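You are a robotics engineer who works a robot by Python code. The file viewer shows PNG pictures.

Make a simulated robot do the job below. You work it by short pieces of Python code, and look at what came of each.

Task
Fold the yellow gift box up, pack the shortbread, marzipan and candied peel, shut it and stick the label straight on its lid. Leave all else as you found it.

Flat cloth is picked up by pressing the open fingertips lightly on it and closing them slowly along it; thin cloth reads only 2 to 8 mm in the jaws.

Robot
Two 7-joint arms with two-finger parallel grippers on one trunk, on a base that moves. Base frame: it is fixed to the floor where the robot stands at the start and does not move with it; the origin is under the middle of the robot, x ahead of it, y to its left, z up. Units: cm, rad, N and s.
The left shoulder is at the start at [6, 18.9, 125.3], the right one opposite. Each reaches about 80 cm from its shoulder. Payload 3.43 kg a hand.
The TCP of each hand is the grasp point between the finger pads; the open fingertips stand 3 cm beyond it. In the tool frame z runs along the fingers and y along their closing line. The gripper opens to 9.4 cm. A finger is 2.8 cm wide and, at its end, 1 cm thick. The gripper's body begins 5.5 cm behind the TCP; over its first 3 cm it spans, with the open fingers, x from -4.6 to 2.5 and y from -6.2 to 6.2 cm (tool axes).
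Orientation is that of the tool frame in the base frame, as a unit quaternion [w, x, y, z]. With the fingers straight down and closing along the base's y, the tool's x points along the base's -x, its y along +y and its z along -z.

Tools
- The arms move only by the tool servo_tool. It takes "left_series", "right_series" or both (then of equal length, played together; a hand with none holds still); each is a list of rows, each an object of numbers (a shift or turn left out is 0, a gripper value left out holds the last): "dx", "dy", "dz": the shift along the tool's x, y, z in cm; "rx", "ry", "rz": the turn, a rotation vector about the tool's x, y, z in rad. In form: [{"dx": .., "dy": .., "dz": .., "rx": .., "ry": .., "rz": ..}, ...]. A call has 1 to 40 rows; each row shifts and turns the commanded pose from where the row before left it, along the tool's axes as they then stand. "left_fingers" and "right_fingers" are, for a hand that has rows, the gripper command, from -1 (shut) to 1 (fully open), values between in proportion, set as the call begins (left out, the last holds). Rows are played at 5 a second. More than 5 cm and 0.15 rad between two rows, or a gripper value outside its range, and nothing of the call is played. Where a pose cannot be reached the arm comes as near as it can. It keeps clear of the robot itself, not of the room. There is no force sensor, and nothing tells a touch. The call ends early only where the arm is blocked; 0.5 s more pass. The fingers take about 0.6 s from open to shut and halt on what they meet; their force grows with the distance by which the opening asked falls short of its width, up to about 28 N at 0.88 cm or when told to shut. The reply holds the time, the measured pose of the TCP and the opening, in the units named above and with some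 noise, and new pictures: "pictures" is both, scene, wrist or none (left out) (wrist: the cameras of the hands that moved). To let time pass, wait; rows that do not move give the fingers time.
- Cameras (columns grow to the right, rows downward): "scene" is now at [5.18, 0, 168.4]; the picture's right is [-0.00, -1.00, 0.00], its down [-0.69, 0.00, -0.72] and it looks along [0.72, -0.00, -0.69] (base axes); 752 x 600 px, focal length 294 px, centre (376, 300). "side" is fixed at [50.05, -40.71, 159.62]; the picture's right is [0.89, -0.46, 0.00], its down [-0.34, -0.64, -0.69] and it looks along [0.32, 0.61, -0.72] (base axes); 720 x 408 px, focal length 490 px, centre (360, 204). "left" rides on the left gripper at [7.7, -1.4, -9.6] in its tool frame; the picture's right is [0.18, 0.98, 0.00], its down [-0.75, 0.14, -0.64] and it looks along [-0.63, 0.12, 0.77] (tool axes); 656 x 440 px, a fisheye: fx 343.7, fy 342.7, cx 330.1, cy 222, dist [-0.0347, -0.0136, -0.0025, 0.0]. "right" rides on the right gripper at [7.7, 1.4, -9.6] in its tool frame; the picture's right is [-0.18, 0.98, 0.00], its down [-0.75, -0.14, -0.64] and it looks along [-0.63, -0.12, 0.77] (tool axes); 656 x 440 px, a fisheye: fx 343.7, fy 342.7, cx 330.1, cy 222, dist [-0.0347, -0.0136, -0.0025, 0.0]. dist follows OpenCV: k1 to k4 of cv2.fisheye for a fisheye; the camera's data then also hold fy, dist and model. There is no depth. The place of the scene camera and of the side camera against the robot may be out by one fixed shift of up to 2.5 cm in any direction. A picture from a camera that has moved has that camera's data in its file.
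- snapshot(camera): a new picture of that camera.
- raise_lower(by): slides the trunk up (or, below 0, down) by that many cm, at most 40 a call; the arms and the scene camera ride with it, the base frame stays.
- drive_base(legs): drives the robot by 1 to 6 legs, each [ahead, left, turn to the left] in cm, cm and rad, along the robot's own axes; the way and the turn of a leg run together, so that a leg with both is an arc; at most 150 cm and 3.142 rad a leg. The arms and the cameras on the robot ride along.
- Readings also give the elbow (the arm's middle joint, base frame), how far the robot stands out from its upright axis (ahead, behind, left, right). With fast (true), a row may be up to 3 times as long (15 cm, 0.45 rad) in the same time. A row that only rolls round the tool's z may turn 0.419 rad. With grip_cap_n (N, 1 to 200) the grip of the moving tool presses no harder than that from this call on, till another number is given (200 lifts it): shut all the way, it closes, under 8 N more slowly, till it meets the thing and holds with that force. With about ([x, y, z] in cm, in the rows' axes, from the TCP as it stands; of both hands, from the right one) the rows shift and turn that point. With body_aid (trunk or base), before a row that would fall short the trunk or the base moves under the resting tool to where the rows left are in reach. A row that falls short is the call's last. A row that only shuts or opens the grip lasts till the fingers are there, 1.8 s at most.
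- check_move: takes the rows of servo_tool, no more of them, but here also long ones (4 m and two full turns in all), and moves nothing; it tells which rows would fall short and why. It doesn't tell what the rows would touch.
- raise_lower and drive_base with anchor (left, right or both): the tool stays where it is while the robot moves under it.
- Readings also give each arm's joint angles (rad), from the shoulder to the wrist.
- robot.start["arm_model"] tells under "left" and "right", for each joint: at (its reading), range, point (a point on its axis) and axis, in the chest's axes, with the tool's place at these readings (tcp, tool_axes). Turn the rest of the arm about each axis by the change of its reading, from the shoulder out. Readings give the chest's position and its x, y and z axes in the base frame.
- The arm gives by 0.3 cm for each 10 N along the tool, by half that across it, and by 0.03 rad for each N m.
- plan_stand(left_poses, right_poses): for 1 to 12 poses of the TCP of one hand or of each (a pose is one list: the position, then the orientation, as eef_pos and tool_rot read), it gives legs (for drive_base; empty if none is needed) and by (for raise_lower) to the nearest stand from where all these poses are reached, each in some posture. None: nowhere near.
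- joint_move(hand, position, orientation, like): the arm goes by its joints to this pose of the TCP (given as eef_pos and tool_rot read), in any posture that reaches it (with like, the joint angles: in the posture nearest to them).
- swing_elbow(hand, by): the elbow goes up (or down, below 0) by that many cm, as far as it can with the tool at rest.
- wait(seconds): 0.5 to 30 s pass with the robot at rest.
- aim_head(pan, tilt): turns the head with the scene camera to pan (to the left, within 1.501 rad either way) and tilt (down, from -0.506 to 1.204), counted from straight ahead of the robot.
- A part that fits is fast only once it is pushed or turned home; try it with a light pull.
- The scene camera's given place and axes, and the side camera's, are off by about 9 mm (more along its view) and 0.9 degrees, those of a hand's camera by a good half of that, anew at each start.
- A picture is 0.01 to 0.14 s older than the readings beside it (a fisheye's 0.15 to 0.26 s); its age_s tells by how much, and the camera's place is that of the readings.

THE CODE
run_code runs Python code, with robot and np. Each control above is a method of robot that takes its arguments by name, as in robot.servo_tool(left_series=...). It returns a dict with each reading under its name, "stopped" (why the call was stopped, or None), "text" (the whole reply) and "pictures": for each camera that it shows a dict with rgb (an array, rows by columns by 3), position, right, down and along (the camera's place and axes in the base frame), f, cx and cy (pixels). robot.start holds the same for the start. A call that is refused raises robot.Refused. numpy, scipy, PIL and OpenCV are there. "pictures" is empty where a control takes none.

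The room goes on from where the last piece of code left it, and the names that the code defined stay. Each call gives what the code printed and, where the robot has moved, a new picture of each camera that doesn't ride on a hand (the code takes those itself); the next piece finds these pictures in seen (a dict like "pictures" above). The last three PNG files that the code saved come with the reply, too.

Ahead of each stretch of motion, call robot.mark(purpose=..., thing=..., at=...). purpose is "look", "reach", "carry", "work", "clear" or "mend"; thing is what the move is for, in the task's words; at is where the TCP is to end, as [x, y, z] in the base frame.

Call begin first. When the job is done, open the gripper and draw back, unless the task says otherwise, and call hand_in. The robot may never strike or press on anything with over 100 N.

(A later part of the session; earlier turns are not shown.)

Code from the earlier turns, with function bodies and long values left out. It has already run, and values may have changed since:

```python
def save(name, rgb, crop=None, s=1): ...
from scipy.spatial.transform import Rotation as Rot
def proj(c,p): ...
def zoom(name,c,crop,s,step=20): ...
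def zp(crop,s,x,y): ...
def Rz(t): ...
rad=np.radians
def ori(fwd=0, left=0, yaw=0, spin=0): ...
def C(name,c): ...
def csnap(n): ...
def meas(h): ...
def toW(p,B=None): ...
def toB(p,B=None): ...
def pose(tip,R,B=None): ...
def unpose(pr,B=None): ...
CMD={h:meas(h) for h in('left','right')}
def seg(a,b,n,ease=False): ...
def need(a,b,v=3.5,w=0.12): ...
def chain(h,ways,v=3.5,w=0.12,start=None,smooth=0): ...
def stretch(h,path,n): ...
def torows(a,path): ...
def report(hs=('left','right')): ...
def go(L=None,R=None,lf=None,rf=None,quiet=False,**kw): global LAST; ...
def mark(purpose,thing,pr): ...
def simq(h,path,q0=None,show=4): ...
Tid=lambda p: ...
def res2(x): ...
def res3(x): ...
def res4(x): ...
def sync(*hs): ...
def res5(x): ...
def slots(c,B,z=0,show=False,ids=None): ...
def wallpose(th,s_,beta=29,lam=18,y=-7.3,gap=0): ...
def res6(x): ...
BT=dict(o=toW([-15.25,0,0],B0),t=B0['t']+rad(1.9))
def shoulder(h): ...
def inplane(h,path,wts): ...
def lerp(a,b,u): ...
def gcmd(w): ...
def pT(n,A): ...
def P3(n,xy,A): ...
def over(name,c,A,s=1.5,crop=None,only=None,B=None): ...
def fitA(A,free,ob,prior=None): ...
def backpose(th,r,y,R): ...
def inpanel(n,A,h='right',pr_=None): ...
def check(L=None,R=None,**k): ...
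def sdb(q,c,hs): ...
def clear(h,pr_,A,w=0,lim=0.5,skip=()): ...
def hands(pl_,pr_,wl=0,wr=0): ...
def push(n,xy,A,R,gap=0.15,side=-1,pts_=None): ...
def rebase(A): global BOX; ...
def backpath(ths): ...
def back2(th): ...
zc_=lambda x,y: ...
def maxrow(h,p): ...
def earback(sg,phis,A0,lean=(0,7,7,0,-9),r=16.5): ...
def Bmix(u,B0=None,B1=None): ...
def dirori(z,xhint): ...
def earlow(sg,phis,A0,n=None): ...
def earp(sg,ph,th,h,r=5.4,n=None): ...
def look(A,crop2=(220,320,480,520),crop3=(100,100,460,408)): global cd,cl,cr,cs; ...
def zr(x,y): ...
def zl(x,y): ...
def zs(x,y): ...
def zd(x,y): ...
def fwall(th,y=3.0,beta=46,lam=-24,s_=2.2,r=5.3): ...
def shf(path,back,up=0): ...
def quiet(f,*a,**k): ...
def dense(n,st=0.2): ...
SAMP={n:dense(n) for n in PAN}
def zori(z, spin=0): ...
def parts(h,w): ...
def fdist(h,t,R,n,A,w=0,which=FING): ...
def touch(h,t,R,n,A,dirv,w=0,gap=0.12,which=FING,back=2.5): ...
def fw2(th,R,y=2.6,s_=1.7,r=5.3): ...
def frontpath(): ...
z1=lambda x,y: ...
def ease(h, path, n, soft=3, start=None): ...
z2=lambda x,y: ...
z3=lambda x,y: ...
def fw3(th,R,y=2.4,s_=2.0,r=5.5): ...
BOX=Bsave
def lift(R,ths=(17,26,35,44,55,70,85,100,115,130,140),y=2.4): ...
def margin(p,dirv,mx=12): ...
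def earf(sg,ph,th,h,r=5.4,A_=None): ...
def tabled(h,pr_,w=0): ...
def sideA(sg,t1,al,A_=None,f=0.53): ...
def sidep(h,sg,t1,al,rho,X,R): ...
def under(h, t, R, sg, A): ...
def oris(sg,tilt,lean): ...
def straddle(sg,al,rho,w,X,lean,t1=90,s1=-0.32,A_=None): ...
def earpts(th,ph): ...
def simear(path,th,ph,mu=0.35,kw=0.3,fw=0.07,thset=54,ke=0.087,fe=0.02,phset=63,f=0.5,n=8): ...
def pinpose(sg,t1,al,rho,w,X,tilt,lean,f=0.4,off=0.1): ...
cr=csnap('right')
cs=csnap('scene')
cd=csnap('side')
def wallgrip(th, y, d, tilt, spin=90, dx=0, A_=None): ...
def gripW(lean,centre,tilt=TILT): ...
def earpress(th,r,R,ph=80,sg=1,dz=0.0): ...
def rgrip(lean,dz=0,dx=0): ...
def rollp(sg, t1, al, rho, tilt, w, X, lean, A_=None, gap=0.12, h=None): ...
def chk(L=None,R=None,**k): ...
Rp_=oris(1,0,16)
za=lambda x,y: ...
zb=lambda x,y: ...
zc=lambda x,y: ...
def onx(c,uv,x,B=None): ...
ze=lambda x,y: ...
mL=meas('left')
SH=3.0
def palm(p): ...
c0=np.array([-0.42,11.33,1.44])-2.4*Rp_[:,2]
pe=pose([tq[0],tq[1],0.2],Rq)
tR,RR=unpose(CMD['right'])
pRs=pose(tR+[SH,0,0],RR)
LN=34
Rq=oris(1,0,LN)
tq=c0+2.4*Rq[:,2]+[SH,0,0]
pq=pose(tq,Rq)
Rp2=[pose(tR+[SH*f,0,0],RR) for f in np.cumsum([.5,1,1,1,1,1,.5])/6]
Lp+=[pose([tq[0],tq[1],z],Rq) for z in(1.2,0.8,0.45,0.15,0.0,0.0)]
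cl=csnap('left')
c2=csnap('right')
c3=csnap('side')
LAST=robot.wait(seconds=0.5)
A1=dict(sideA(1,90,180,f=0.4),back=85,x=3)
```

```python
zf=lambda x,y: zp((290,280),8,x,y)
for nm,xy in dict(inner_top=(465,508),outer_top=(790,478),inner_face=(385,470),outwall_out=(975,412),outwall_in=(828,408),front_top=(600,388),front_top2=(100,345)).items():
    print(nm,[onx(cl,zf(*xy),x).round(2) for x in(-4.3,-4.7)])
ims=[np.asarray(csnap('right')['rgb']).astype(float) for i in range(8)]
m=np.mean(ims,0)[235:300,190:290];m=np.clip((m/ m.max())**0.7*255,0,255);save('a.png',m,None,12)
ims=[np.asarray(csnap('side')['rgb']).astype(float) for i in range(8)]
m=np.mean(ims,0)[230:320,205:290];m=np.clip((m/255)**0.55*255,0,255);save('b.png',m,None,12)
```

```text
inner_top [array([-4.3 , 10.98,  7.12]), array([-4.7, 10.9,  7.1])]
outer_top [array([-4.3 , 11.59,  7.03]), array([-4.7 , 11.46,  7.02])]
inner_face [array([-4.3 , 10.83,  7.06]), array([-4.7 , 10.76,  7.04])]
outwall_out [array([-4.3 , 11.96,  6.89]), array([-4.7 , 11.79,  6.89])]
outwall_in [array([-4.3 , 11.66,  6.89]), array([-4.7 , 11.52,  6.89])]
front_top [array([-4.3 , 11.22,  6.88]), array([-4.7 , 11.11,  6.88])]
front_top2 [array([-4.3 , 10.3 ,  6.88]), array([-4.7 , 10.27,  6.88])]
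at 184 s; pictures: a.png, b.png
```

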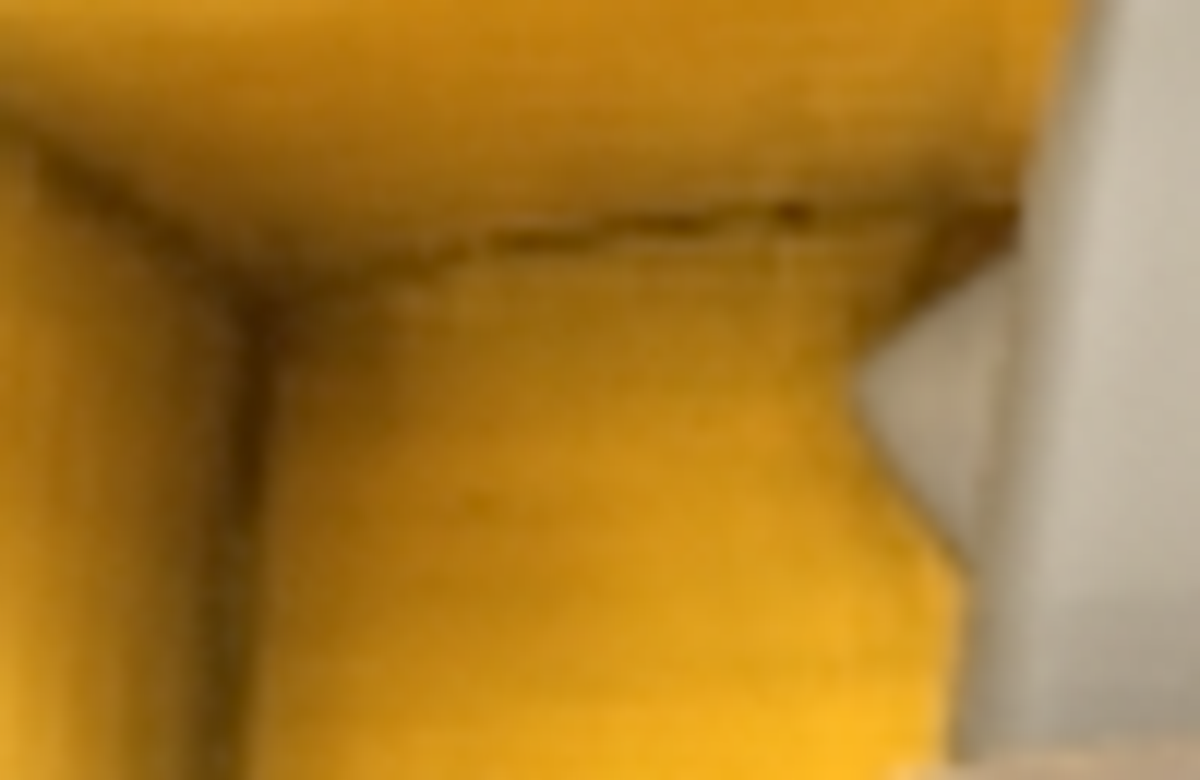

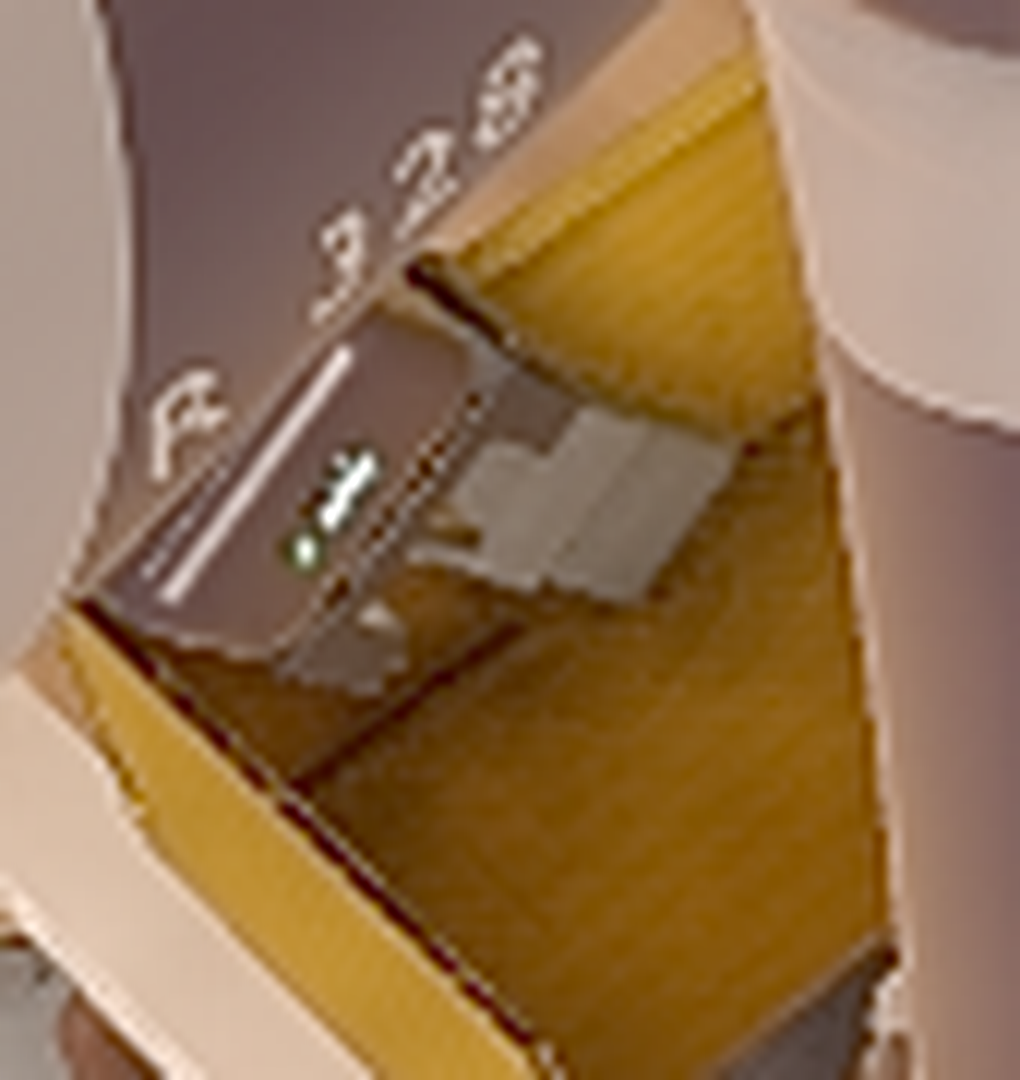

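```python
Lp=[pose([tq[0],tq[1],z],Rq) for z in(0,0,0,0,0.6,1.3,2.0,2.3)]
mark('work','left side wall of the gift box',Lp[-1])
go(L=Lp,lf=gcmd(2.6));print(LAST['text'][:60])
cl=csnap('left');save('a.png',cl['rgb'],(250,130,500,380),4.5)
ims=[np.asarray(csnap('right')['rgb']).astype(float) for i in range(4)]
m=np.mean(ims,0)[235:300,190:290];m=np.clip((m/ m.max())**0.7*255,0,255);save('b.png',m,None,12)
ims=[np.asarray(csnap('side')['rgb']).astype(float) for i in range(4)]
m=np.mean(ims,0)[230:320,205:290];m=np.clip((m/255)**0.55*255,0,255);save('c.png',m,None,12)
```

```text
left tip [ 3.29 11.42  2.39] err [0.03 0.09 0.09] rot [ 0.1 -0.4  0.3] open 2.52 q [-0.19  0.82  0.66  1.91  0.14 -0.85  0.06]
right tip [-4.76 -5.13  3.15] err [0.16 0.05 0.01] rot [-0.1  0.2 -0.1] open 0.71 q [-0.22  0.74  0.63  1.83 -1.21 -0.47 -0.14]
clock: 186.8
left_eef_pos: [55.98, 11.11, 93.22]
left_tool_r
at 187 s; pictures: scene, side, a.png, b.png, c.png
```

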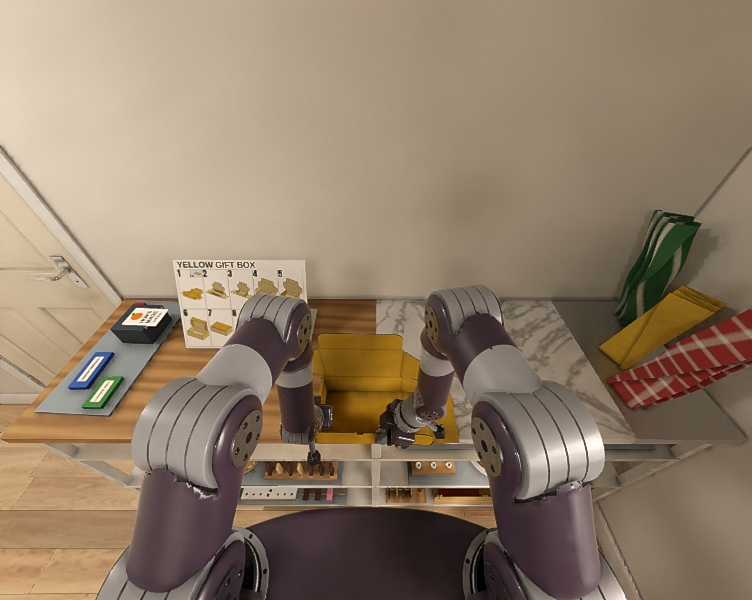

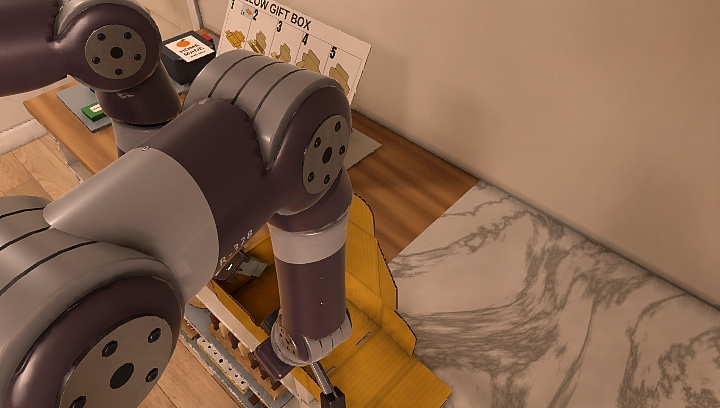

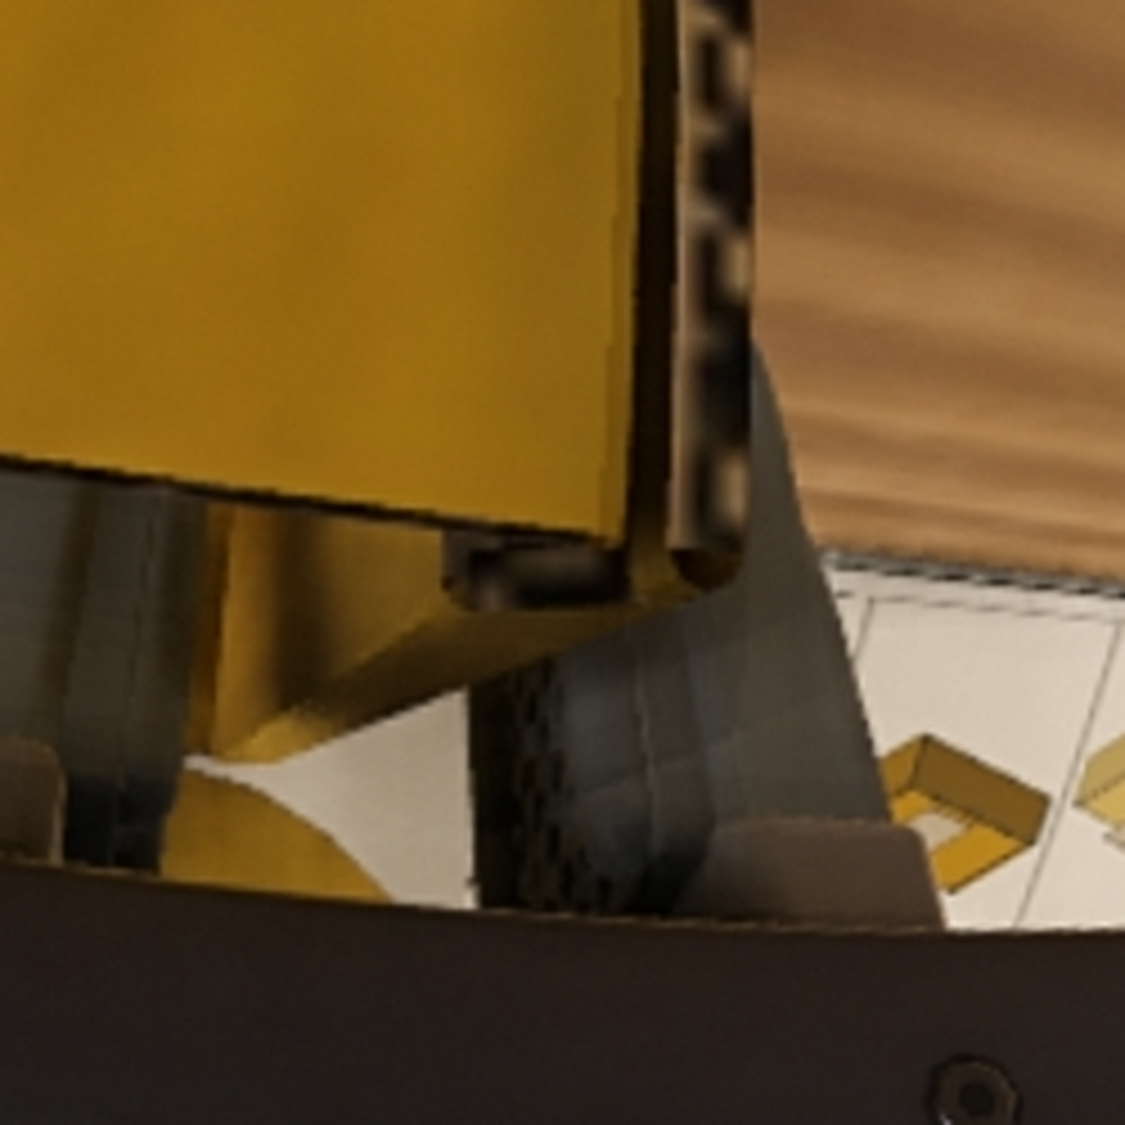

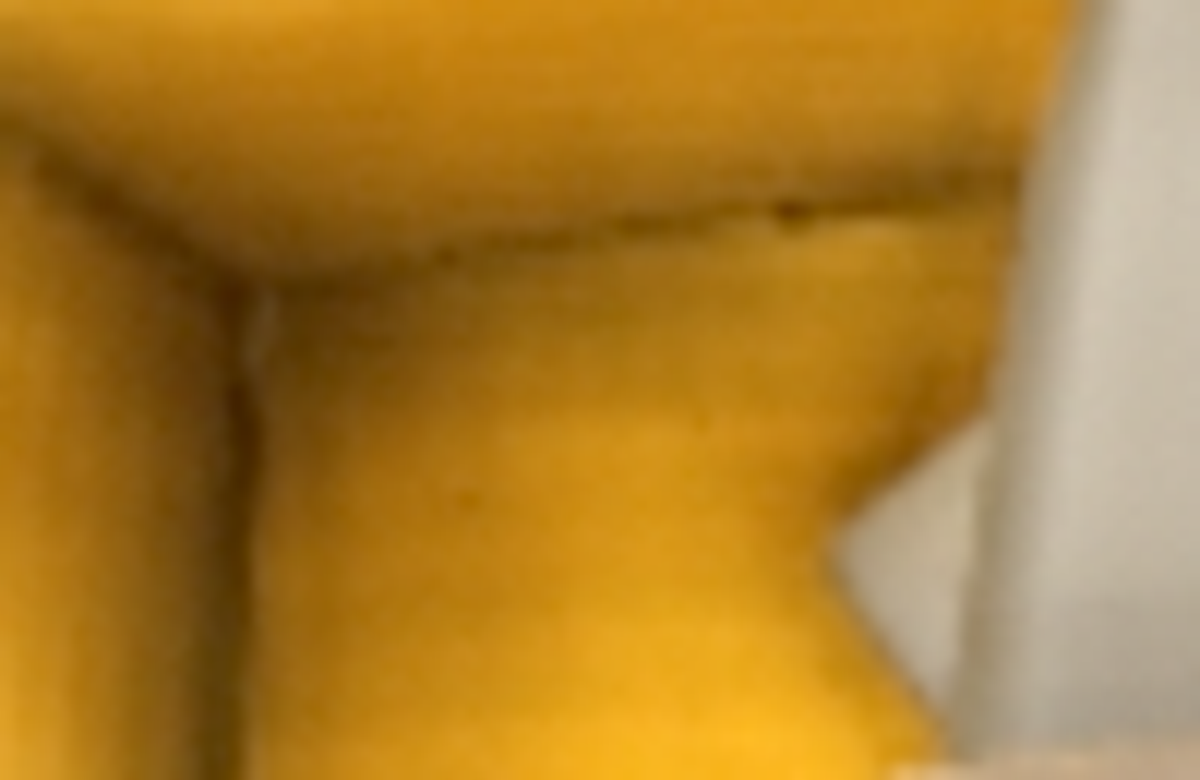

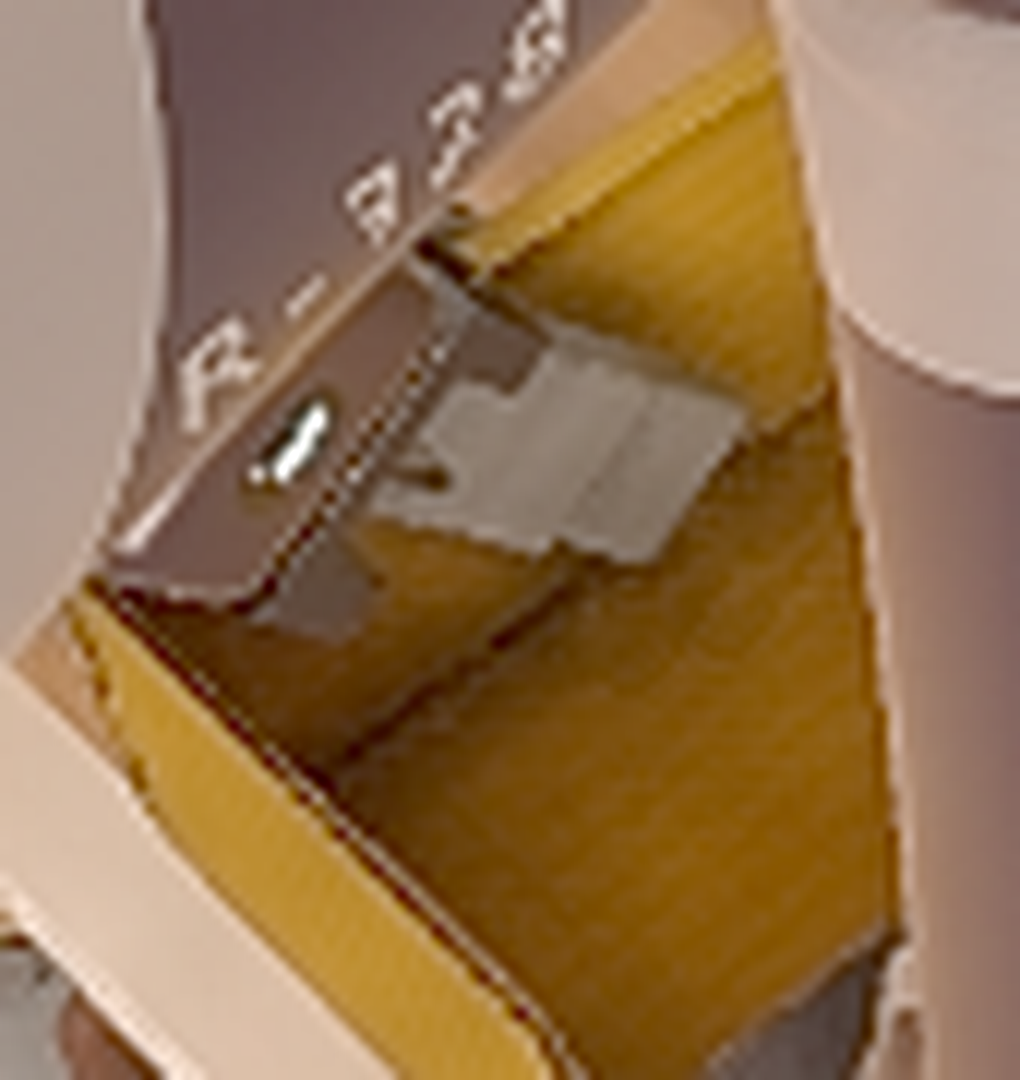

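```python
A1=dict(sideA(1,90,180,f=0.48),back=84.7,x=3,ebL=90,efL=90)
look(A1)
```

```text
at 187 s; pictures: o1.png, o2.png, o3.png
```

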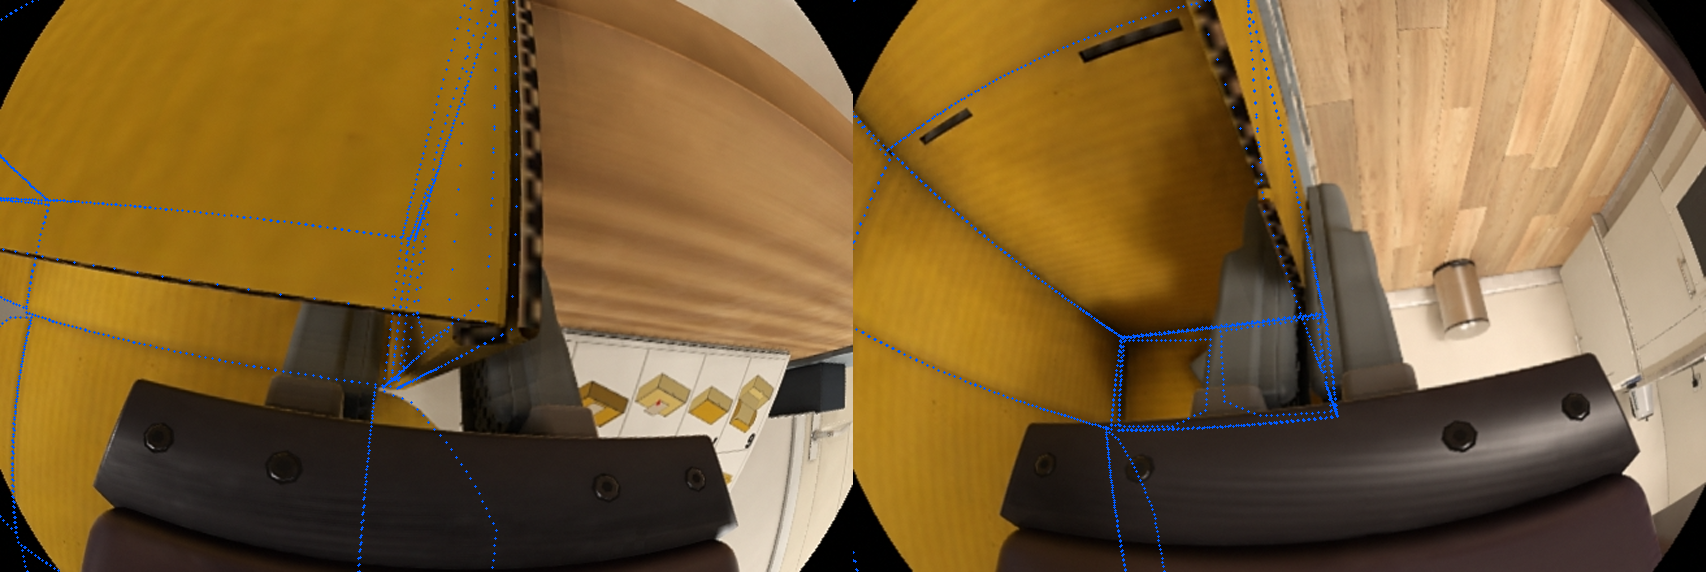

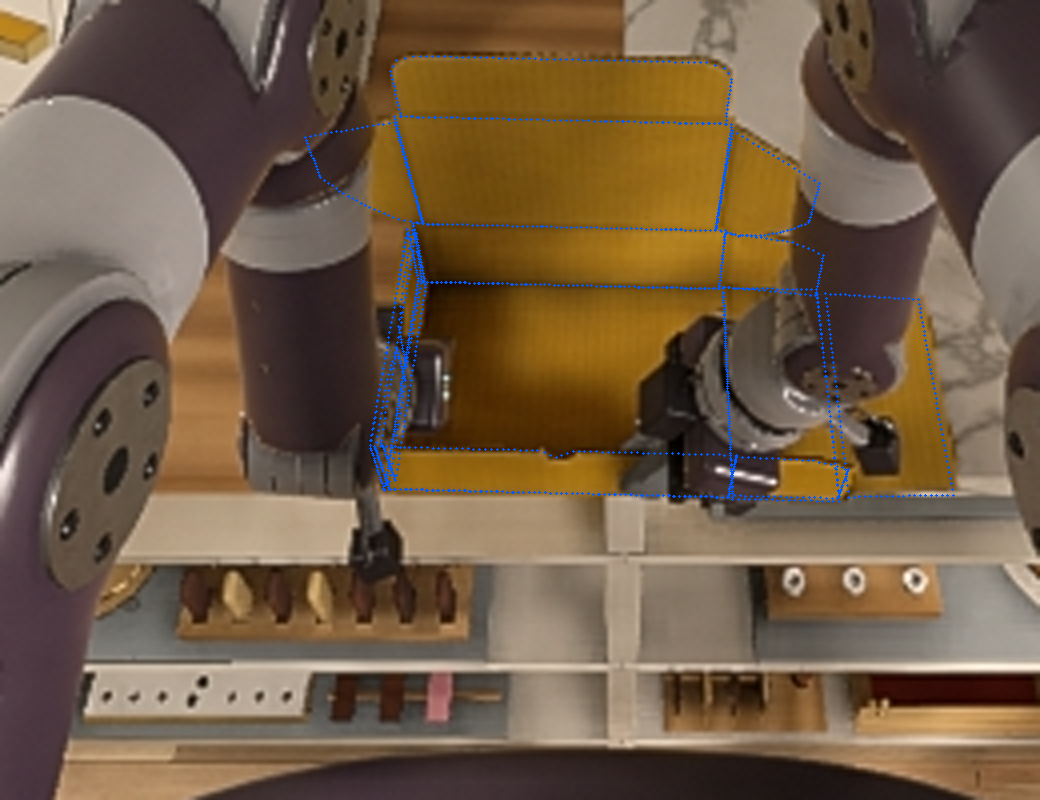

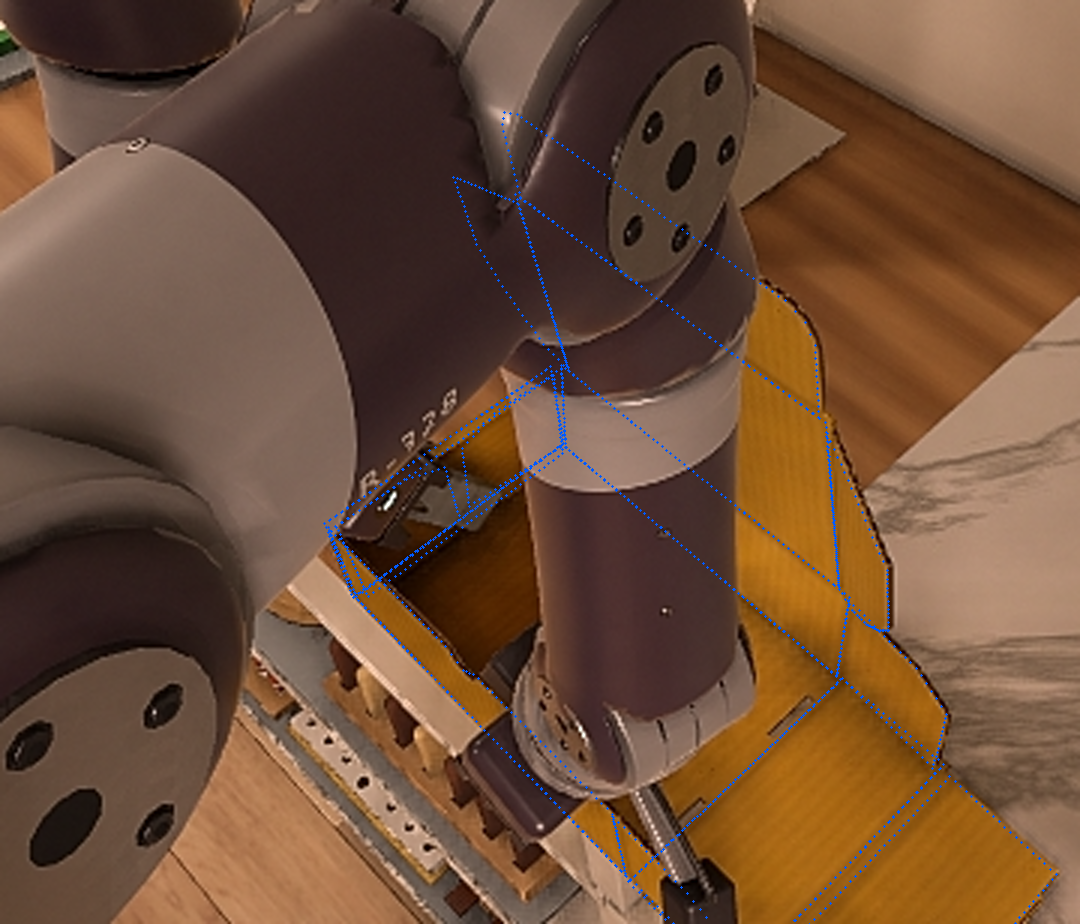

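```python
A0=rebase(dict(A1,x=3.0));BOX1=dict(BOX)
def yawed(B,piv,deg,sh=(0,0,0)):
    pw=toW(piv,B);return dict(o=pw+Rz(rad(deg))@(B['o']-pw)+Rz(B['t'])@np.array(sh,float),t=B['t']+rad(deg))
BOX2=yawed(BOX1,[-1,11.35,0],-5)
tL,RL=unpose(CMD['left']);tL=tL+[0,0.03,0];print(tL)
tR,RR=unpose(CMD['right']);print(tR)
BOX=BOX2
print('far corner in T',toB(toW([-7.1,-26.35,0]),BT).round(1),'right wall front',toB(toW([-7.6,-11.6,0]),BT).round(1))
A0.update(front=85)
Ab=dict(A0,lid=-8,flapR=10)
A0s=A0;A0=Ab
EK=[(-6,85,2.6),(15,85,2.6),(35,85,2.7),(55,85,2.9),(75,85,3),(92,85,3),(112,85,2.8),(132,85,2.4),(152,85,2.2)]
for ph,th,h in EK:
    p,A=earp(-1,ph,th,h);print(ph,unpose(p)[0].round(1),clear('right',p,A,0,0.7,skip=('ebR',)),tabled('right',p),hands(pose(tL,RL),p,1.3,0))
A0=A0s
print(np.degrees(Rot.from_matrix(unpose(earp(-1,0,85,2)[0])[1]).as_euler('ZYX')),unpose(earp(-1,0,85,2)[0])[1].round(2))
```

```text
box in T [6.5  3.09 0.  ] -1.2
[ 0.26053331 11.36        2.3       ]
[-7.9207083  -5.17926113  3.13587557]
far corner in T [ -4.4 -22.4   0. ] right wall front [-3.3 -7.6  0. ]
-6 [ 10.  -16.5   2.3] [] ('tip-', 1.8) (26.1, 'body', 'tip+')
15 [  8.  -16.9   2.4] [] ('tip-', 1.96) (25.4, 'body', 'tip+')
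35 [  6.  -16.6   2.7] [] ('tip-', 2.22) (24.2, 'body', 'tip+')
55 [  4.2 -15.5   3.1] [] ('tip-', 2.54) (22.5, 'body', 'tip+')
75 [  3.  -13.8   3.3] [] ('tip-', 2.71) (20.5, 'body', 'tip+')
92 [  2.5 -12.1   3.3] [] ('tip-', 2.72) (18.7, 'body', 'tip+')
112 [ 2.6 -9.9  3.1] [] ('tip-', 2.49) (16.8, 'body', 'cam')
132 [ 3.5 -8.1  2.6] ['house/efR 0.3', 'wrist/efR 0.6'] ('tip-', 2.0) (13.3, 'body', 'cam')
152 [ 4.6 -6.9  2.3] ['house/efR 0.2', 'wrist/efR -0.0'] ('tip-', 1.7) (10.6, 'body', 'cam')
[-159.42857143    0.          136.        ] [[-0.94 -0.25 -0.24]
 [-0.35  0.67  0.65]
 [ 0.    0.69 -0.72]]
at 187 s; pictures: none, as the robot has not moved
```

```python
def earp(sg,ph,th,h,r=5.4,n=None):
    n=n or ('ebL' if sg>0 else 'ebR');A=dict(A0);A[n]=ph;A['back']=th
    tilt=np.interp(ph,[0,45,100,156],[44,47,52,52]);yaw=np.interp(ph,[-8,20,45,100,156],[-24,-12,2,26,46])
    return push(n,(7.6+h,sg*(11.3+r)),A,ori(0,-sg*tilt,sg*yaw)),A
A0=Ab;EB=[]
for ph,th,h in EK:
    p,A=earp(-1,ph,th,h);EB.append(p);print(ph,unpose(p)[0].round(1),clear('right',p,A,0,1.0),tabled('right',p),hands(pose(tL,RL),p,1.3,0))
A0=A0s
# way there
w1=pose(tR+[-0.1,-1.0,2.2],RR,BOX1);w2=pose(tR+[-0.1,-2.6,5.6],RR,BOX1)
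Rm=ori(20,26,0,55);Rf=ori(33,22,0,30)
w3=pose((-2.5,-12,13.2),Rm);w4=pose((3.6,-14.6,15.3),Rf);w5=pose((8,-14.6,15.3),Rf);w6=pose((11.0,-14.4,14.6),Rf)
w7=pose((9.0,-17.0,14.0),ori(25,28,0,20));w8=pose((9.5,-21.0,11.5),ori(12,36,8,10));w9=pose((11.6,-21,6.2),ori(0,42,20,0));w10=pose((11.2,-17.6,3.0),ori(0,44,24,0))
for nm,p,A in(('w1',w1,A0),('w2',w2,A0),('w3',w3,A0),('w4',w4,A0),('w6',w6,dict(A0,lid=-18,flapR=-5)),('w7',w7,Ab),('w8',w8,Ab),('w9',w9,Ab),('w10',w10,Ab)):
    print(nm,clear('right',p,A,0,1.5),hands(pose(tL,RL),p,1.3,0))
full=chain('right',[w1,w2,w3,w4,w5,w6,w7,w8,w9,w10]+EB,v=3,w=0.12)
print(len(full));chk(R=full);simq('right',full,show=3)
```

```text
-6 [ 10.  -16.5   2.3] ['tip+/ebR 0.1', 'mid+/ebR 0.2', 'tip-/ebR 0.4', 'mid-/ebR 0.6'] ('tip-', 1.8) (26.1, 'body', 'tip+')
15 [  8.  -16.9   2.4] ['tip+/ebR 0.1', 'mid+/ebR 0.4', 'tip-/ebR 0.5'] ('tip-', 1.96) (25.4, 'body', 'tip+')
35 [  6.  -16.6   2.7] ['tip+/ebR 0.1', 'mid+/ebR 0.5', 'tip-/ebR 0.5'] ('tip-', 2.22) (24.2, 'body', 'tip+')
55 [  4.2 -15.5   3.1] ['tip+/ebR -0.0', 'mid+/ebR 0.7', 'tip-/ebR 0.5'] ('tip-', 2.55) (22.5, 'body', 'tip+')
75 [  3.  -13.8   3.3] ['tip+/ebR 0.1', 'tip-/ebR 0.6'] ('tip-', 2.74) (20.5, 'body', 'tip+')
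92 [  2.5 -12.1   3.3] ['tip+/ebR 0.1', 'tip-/ebR 0.6'] ('tip-', 2.76) (18.7, 'body', 'tip+')
112 [ 2.6 -9.9  3.1] ['tip+/ebR 0.0', 'tip-/ebR 0.6'] ('tip-', 2.54) (16.6, 'house', 'cam')
132 [ 3.4 -8.1  2.6] ['tip+/ebR 0.0', 'tip-/ebR 0.6'] ('tip-', 2.07) (13.2, 'body', 'cam')
152 [ 4.5 -6.9  2.3] ['house/efR 0.9', 'tip+/ebR 0.1', 'tip-/ebR 0.6'] ('tip-', 1.77) (10.4, 'body', 'cam')
w1 ['tip+/front 0.6', 'mid+/front 0.3'] (11.7, 'body', 'tip+')
w2 [] (13.1, 'body', 'tip-')
w3 [] (16.6, 'body', 'tip+')
w4 ['tip+/flapR 1.3', 'tip-/flapR 0.4', 'mid-/flapR 0.3'] (20.3, 'house', 'body')
w6 ['tip+/flapR 0.5', 'tip-/flapR 0.0', 'mid-/flapR 1.4'] (22.1, 'body', 'body')
w7 ['tip+/flapR -0.5', 'mid+/flapR 0.7', 'tip-/flapR 0.4', 'mid-/flapR 1.0'] (24.8, 'body', 'tip+')
w8 [] (28.6, 'body', 'tip+')
w9 [] (29.8, 'body', 'tip+')
w10 [] (27.4, 'body', 'tip+')
46
every row is in reach
2 [-0.12  0.61  0.52  2.02 -1.4  -0.45 -0.03] 0.0 0.0 dq 0.07 wrist [ 34. -15. -10.]
5 [-0.05  0.46  0.63  2.06 -1.11 -0.51 -0.1 ] 0.0 0.0 dq 0.09 wrist [ 32. -18.  -9.]
8 [-0.01  0.34  0.7   2.11 -0.83 -0.57 -0.1 ] 0.0 0.0 dq 0.09 wrist [ 30. -19.  -7.]
11 [ 0.04  0.33  0.7   2.08 -0.67 -0.63  0.01] 0.0 0.0 dq 0.06 wrist [ 31. -20.  -7.]
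14 [ 0.05  0.43  0.6   1.96 -0.72 -0.56  0.16] 0.0 0.0 dq 0.06 wrist [ 35. -20.  -6.]
17 [ 0.1   0.56  0.48  1.89 -0.95 -0.52  0.42] 0.0 0.0 dq 0.18 wrist [ 39. -22.  -7.]
20 [ 0.24  0.73  0.26  1.9  -1.53 -0.57  1.02] 0.0 0.0 dq 0.26 wrist [ 41. -27.  -8.]
23 [ 0.35  0.97  0.08  1.69 -2.11 -0.79  1.62] 0.0 0.0 dq 0.16 wrist [ 45. -33. -10.]
26 [ 0.32  1.43 -0.09  1.13 -2.49 -1.2   2.17] 0.0 0.0 dq 0.23 wrist [ 55. -35. -16.]
29 [ 0.23  1.51 -0.06  1.08 -2.43 -1.17  2.13] 0.0 0.0 dq 0.09 wrist [ 55. -31. -21.]
32 [ 0.3   1.32  0.08  1.41 -2.17 -0.95  1.96] 0.0 0.0 dq 0.11 wrist [ 48. -32. -21.]
35 [ 0.32  1.17  0.24  1.65 -1.75 -0.85  1.68] 0.0 0.0 dq 0.15 wrist [ 41. -30. -21.]
38 [ 0.27  1.09  0.39  1.77 -1.32 -0.9   1.43] 0.0 0.0 dq 0.13 wrist [ 35. -27. -22.]
41 [ 0.14  1.06  0.49  1.83 -0.94 -1.04  1.32] 0.0 0.0 dq 0.13 wrist [ 32. -23. -22.]
44 [-0.03  1.07  0.52  1.83 -0.61 -1.13  1.37] 0.0 0.0 dq 0.10 wrist [ 31. -18. -23.]
45 [-0.09  1.07  0.53  1.83 -0.51 -1.15  1.4 ] 0.0 0.0 dq 0.10 wrist [ 31. -17. -23.]
at 187 s; pictures: scene, side
```

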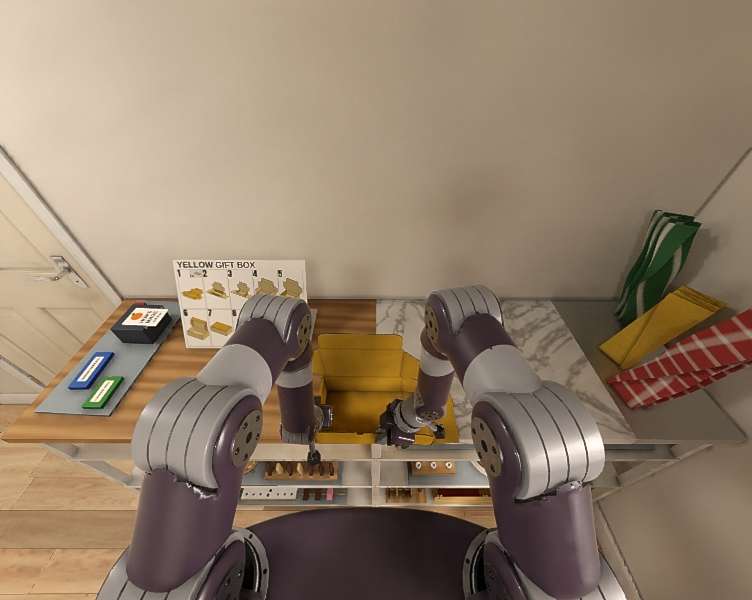

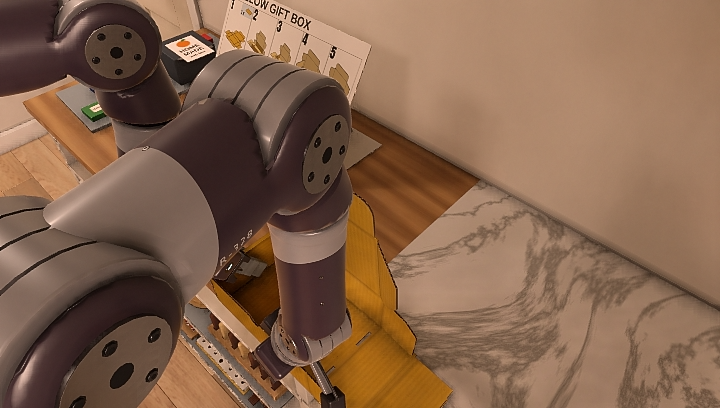

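```python
Lh1=pose(tL,RL,BOX1);Lh2=pose(tL-[0,0,0.15],RL,BOX2)
Rp1=chain('right',[CMD['right']+(1,),w1+(2,),w2+(2,)])
mark('clear','front wall of the gift box',w2)
go(L=[Lh1]*5,R=Rp1,lf=-1,rf=gcmd(3.0),grip_cap_n=200,quiet=True)
w7=pose((7.6,-16.2,14.4),ori(27,26,0,22))
Rp2=ease('right',chain('right',[w3,w4],v=0.7,w=0.03,smooth=4),7,soft=1)
Rp2+=chain('right',[w5+(3,),w6+(3,),w7+(3,)],start=Rp2[-1])
Lp=chain('left',[Lh2+(6,)])
print(maxrow('right',Rp2))
mark('work','lid of the gift box',w7)
go(L=Lp,R=Rp2,rf=-1)
look(Ab)
```

```text
(np.float64(2.7), np.float64(0.174))
Traceback (most recent call last):
  File "code163", line 11, in <module>
    go(L=Lp,R=Rp2,rf=-1)
    ~~^^^^^^^^^^^^^^^^^^
  File "code13", line 64, in go
    LAST=robot.servo_tool(**k)
Refused: row 2 steps farther than a row can; nothing moved
at 189 s; pictures: scene, side
```

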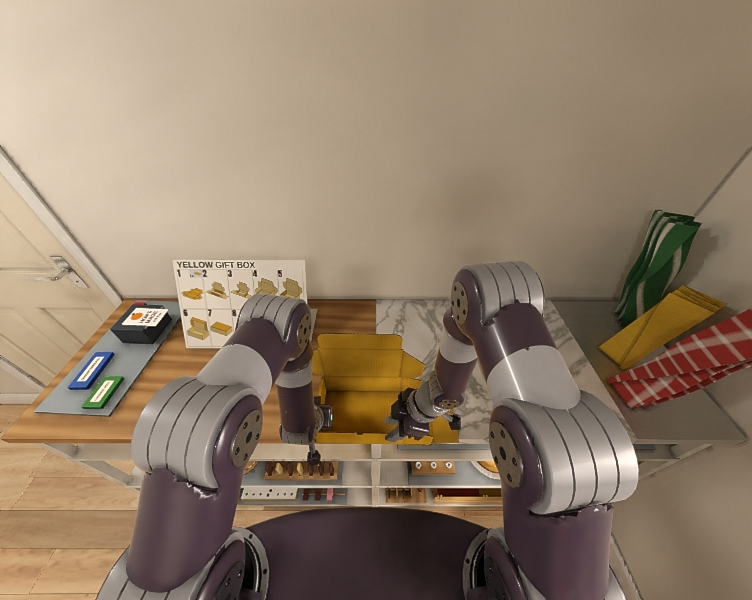

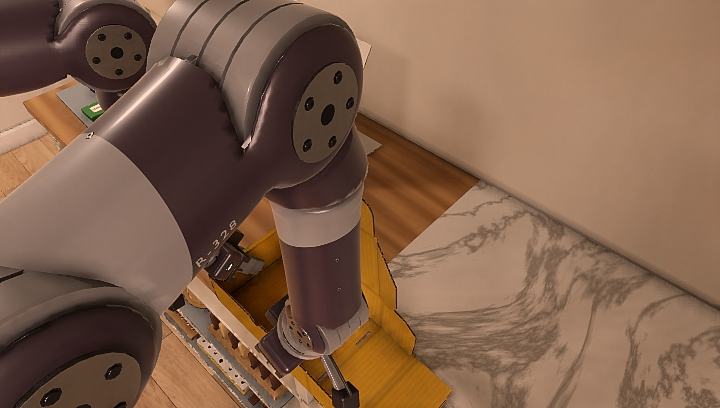

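```python
def auto(h,path,n,soft=1,start=None):
    while True:
        p=ease(h,path,n,soft,start);r_=torows(start or CMD[h],p)
        if max(np.linalg.norm([a['rx'],a['ry'],a['rz']]) for a in r_)<0.146 and max(np.linalg.norm([a['dx'],a['dy'],a['dz']]) for a in r_)<4.8: return p
        n+=1
report()
Rp2=auto('right',chain('right',[w3,w4],v=0.7,w=0.03,smooth=4),7)
Rp2+=chain('right',[w5+(3,),w6+(3,),w7+(3,)],start=Rp2[-1])
print(maxrow('right',Rp2),len(Rp2))
go(L=Lp,R=Rp2,rf=-1)
look(Ab)
```

```text
left tip [ 0.25 11.53  2.33] err [-0.    0.06  0.03] rot [ 0.1 -0.3  0.3] open 1.32 q [-0.19  0.82  0.66  1.91  0.14 -0.85  0.06]
right tip [-6.42 -8.07  8.7 ] err [-0.09  0.25 -0.04] rot [-0.2  0.3 -0.1] open 3.01 q [-0.14  0.6   0.51  2.02 -1.4  -0.45 -0.02]
(np.float64(2.02), np.float64(0.131)) 18
left tip [ 0.29 11.43  2.36] err [0.03 0.07 0.21] rot [-0.1 -0.4  0.4] open 1.32 q [-0.15  0.82  0.66  1.91  0.04 -0.85  0.02]
right tip [  7.65 -16.09  14.39] err [ 0.05  0.11 -0.01] rot [-0.3  0.2 -0. ] open 0.02 q [ 0.14  0.54  0.45  1.98 -1.06 -0.54  0.57]
at 193 s; pictures: scene, side, o1.png, o2.png, o3.png
```

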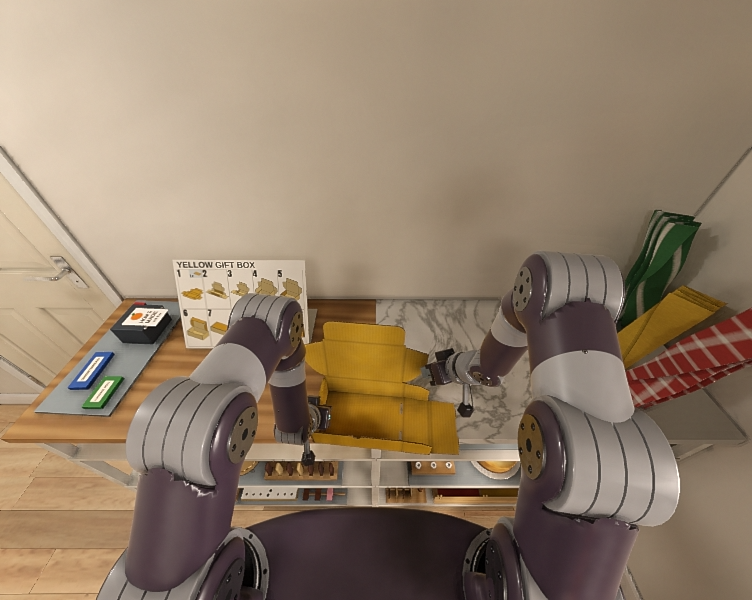

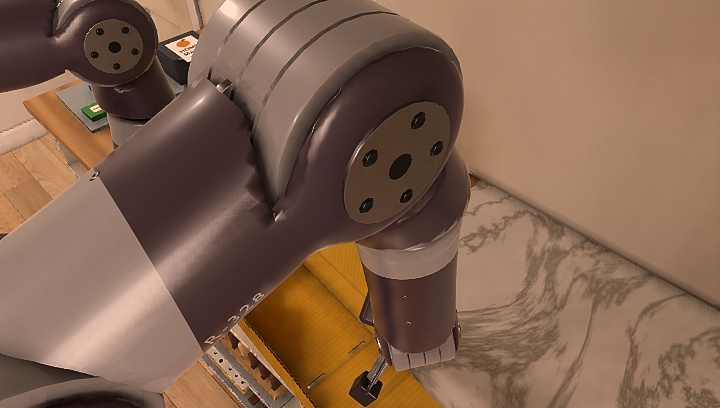

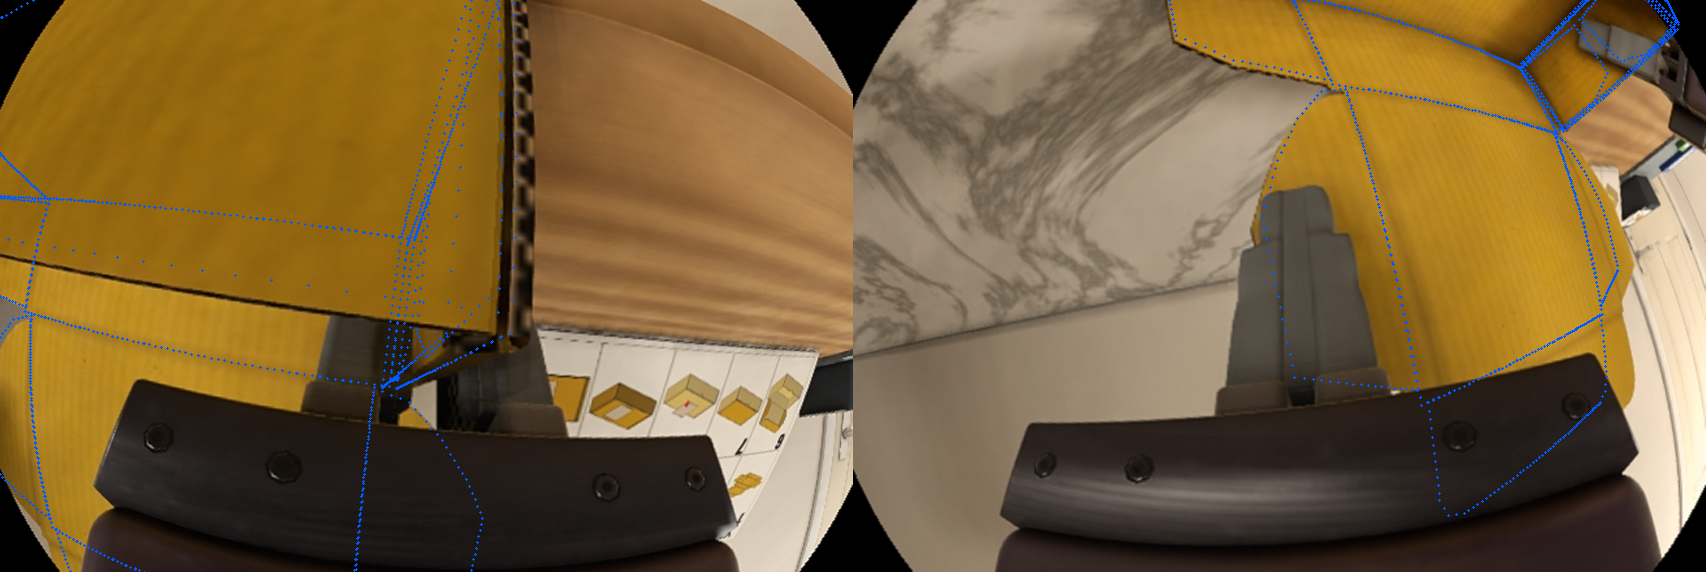

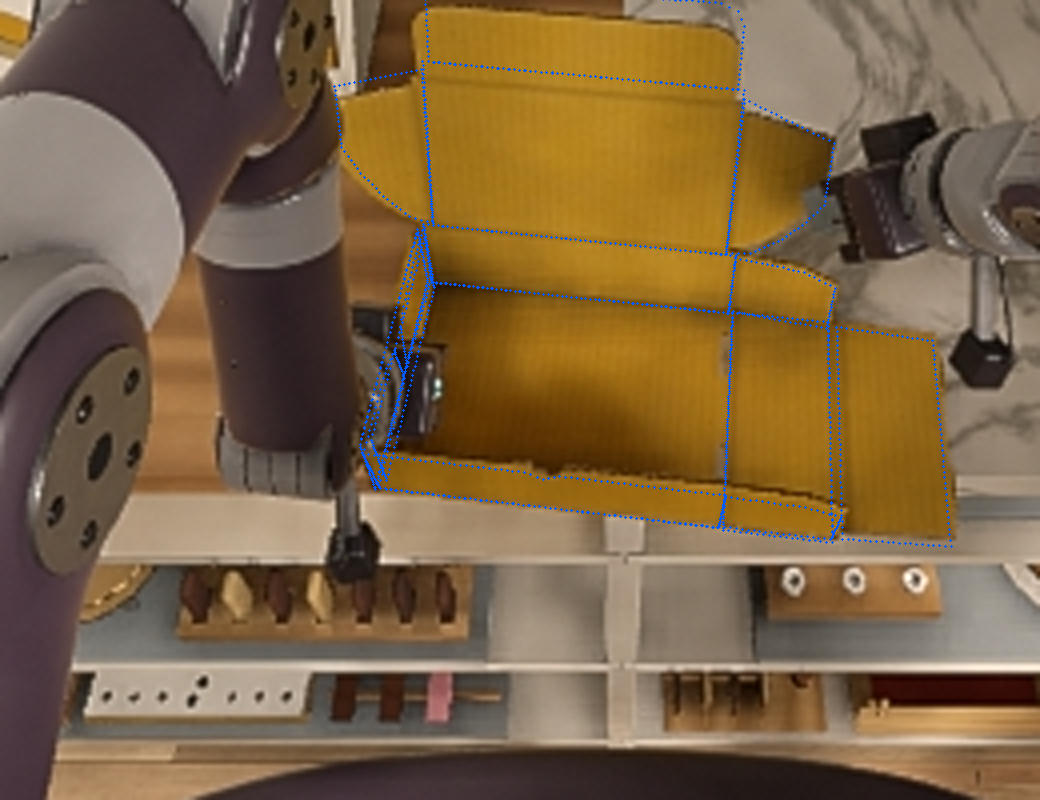

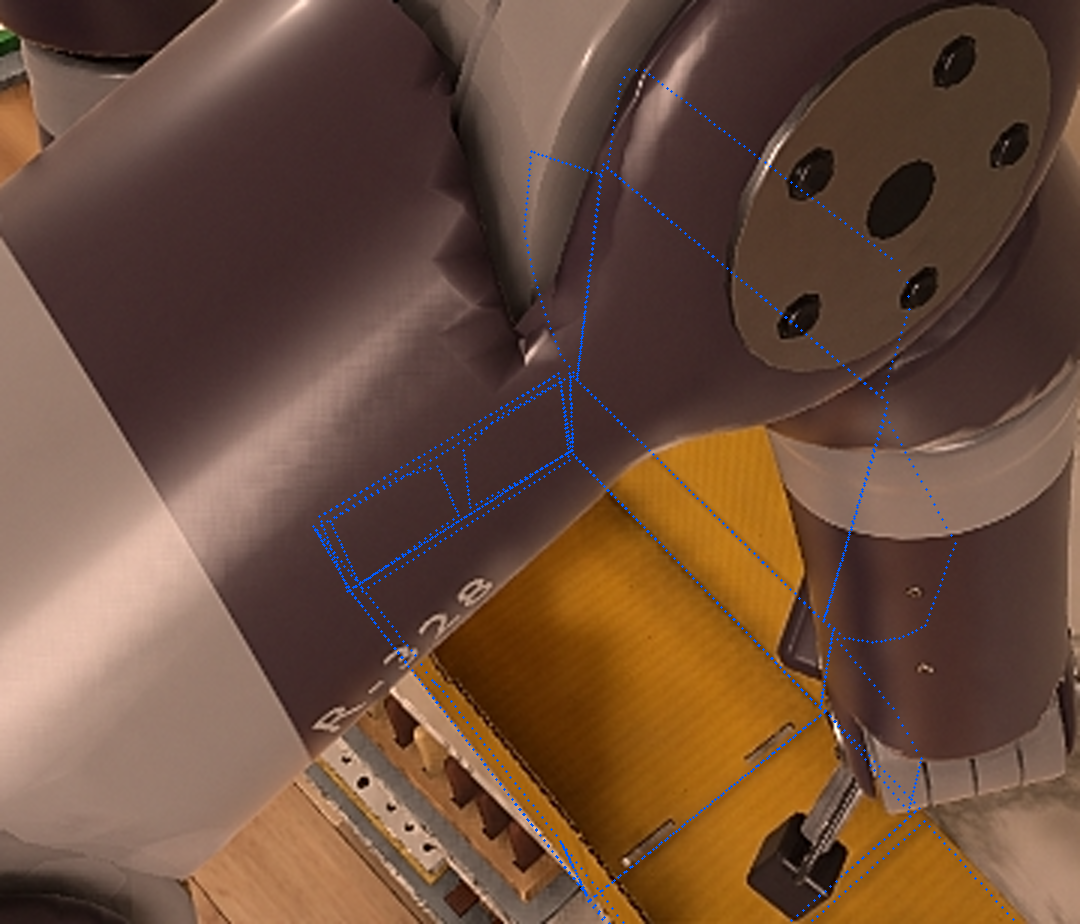

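```python
ob=[(cs,'lid',(29.4,10.6),zs(415,78)),(cs,'lid',(29.4,-10.6),zs(741,103)),(cs,'flapR',(26.6,-16.8),zs(836,143)),(cs,'inR',(-7.1,-26.35),zs(955,538)),(cs,'inR',(7.1,-26.35),zs(935,335)),
(cs,'front',(-13.6,0),zs(550,473)),(cs,'efR',(-12.9,-18.55),zs(846,508)),(cr,'ebR',(12.9,-18.55),zr(1173,40)),(cr,'back',(14.65,-11.3),zr(1331,88)),
(cd,'base',(4,-11.08),zd(770,743)),(cd,'base',(-4,-11.08),zd(648,843)),(cr,'base',(7.6,11),zr(1521,69)),(cr,'flapR',(21.2,-16.8),zr(1253,230))]
A1=fitA(Ab,['x','y','yaw','back','front','lid','flapR','ebR','efR'],ob)
look(A1)
for al in(10,30,50,70,90):
  for t1 in (40,60,75,90):
    A=sideA(-1,t1,al,A1);P_=P3('inR',SAMP['inR'],A);Q=np.vstack([P3('flapR',SAMP['flapR'],A),P3('lid',SAMP['lid'],A)])
    print(round(float(np.linalg.norm(P_[:,None]-Q[None],axis=2).min()),1),end=' ')
```

```text
{'x': 0.08, 'y': -0.1, 'yaw': 0.97, 'back': 85.14, 'front': 88.47, 'lid': -2.04, 'flapR': -3.2, 'ebR': 5.7, 'efR': -1.07} res [-0.  0.  0.  0. -0. -1. -0.  0. -1. -0. -1. -0. -0.  0.  2.  1.  0.  0.
  0.  0.  1.  0. -2. -2. -2. -2.]
5.5 2.3 1.2 0.9 4.1 1.7 1.1 0.9 2.4 1.4 1.1 0.9 1.7 1.3 1.0 0.9 1.4 1.1 1.0 0.9
at 193 s; pictures: o1.png, o2.png, o3.png
```

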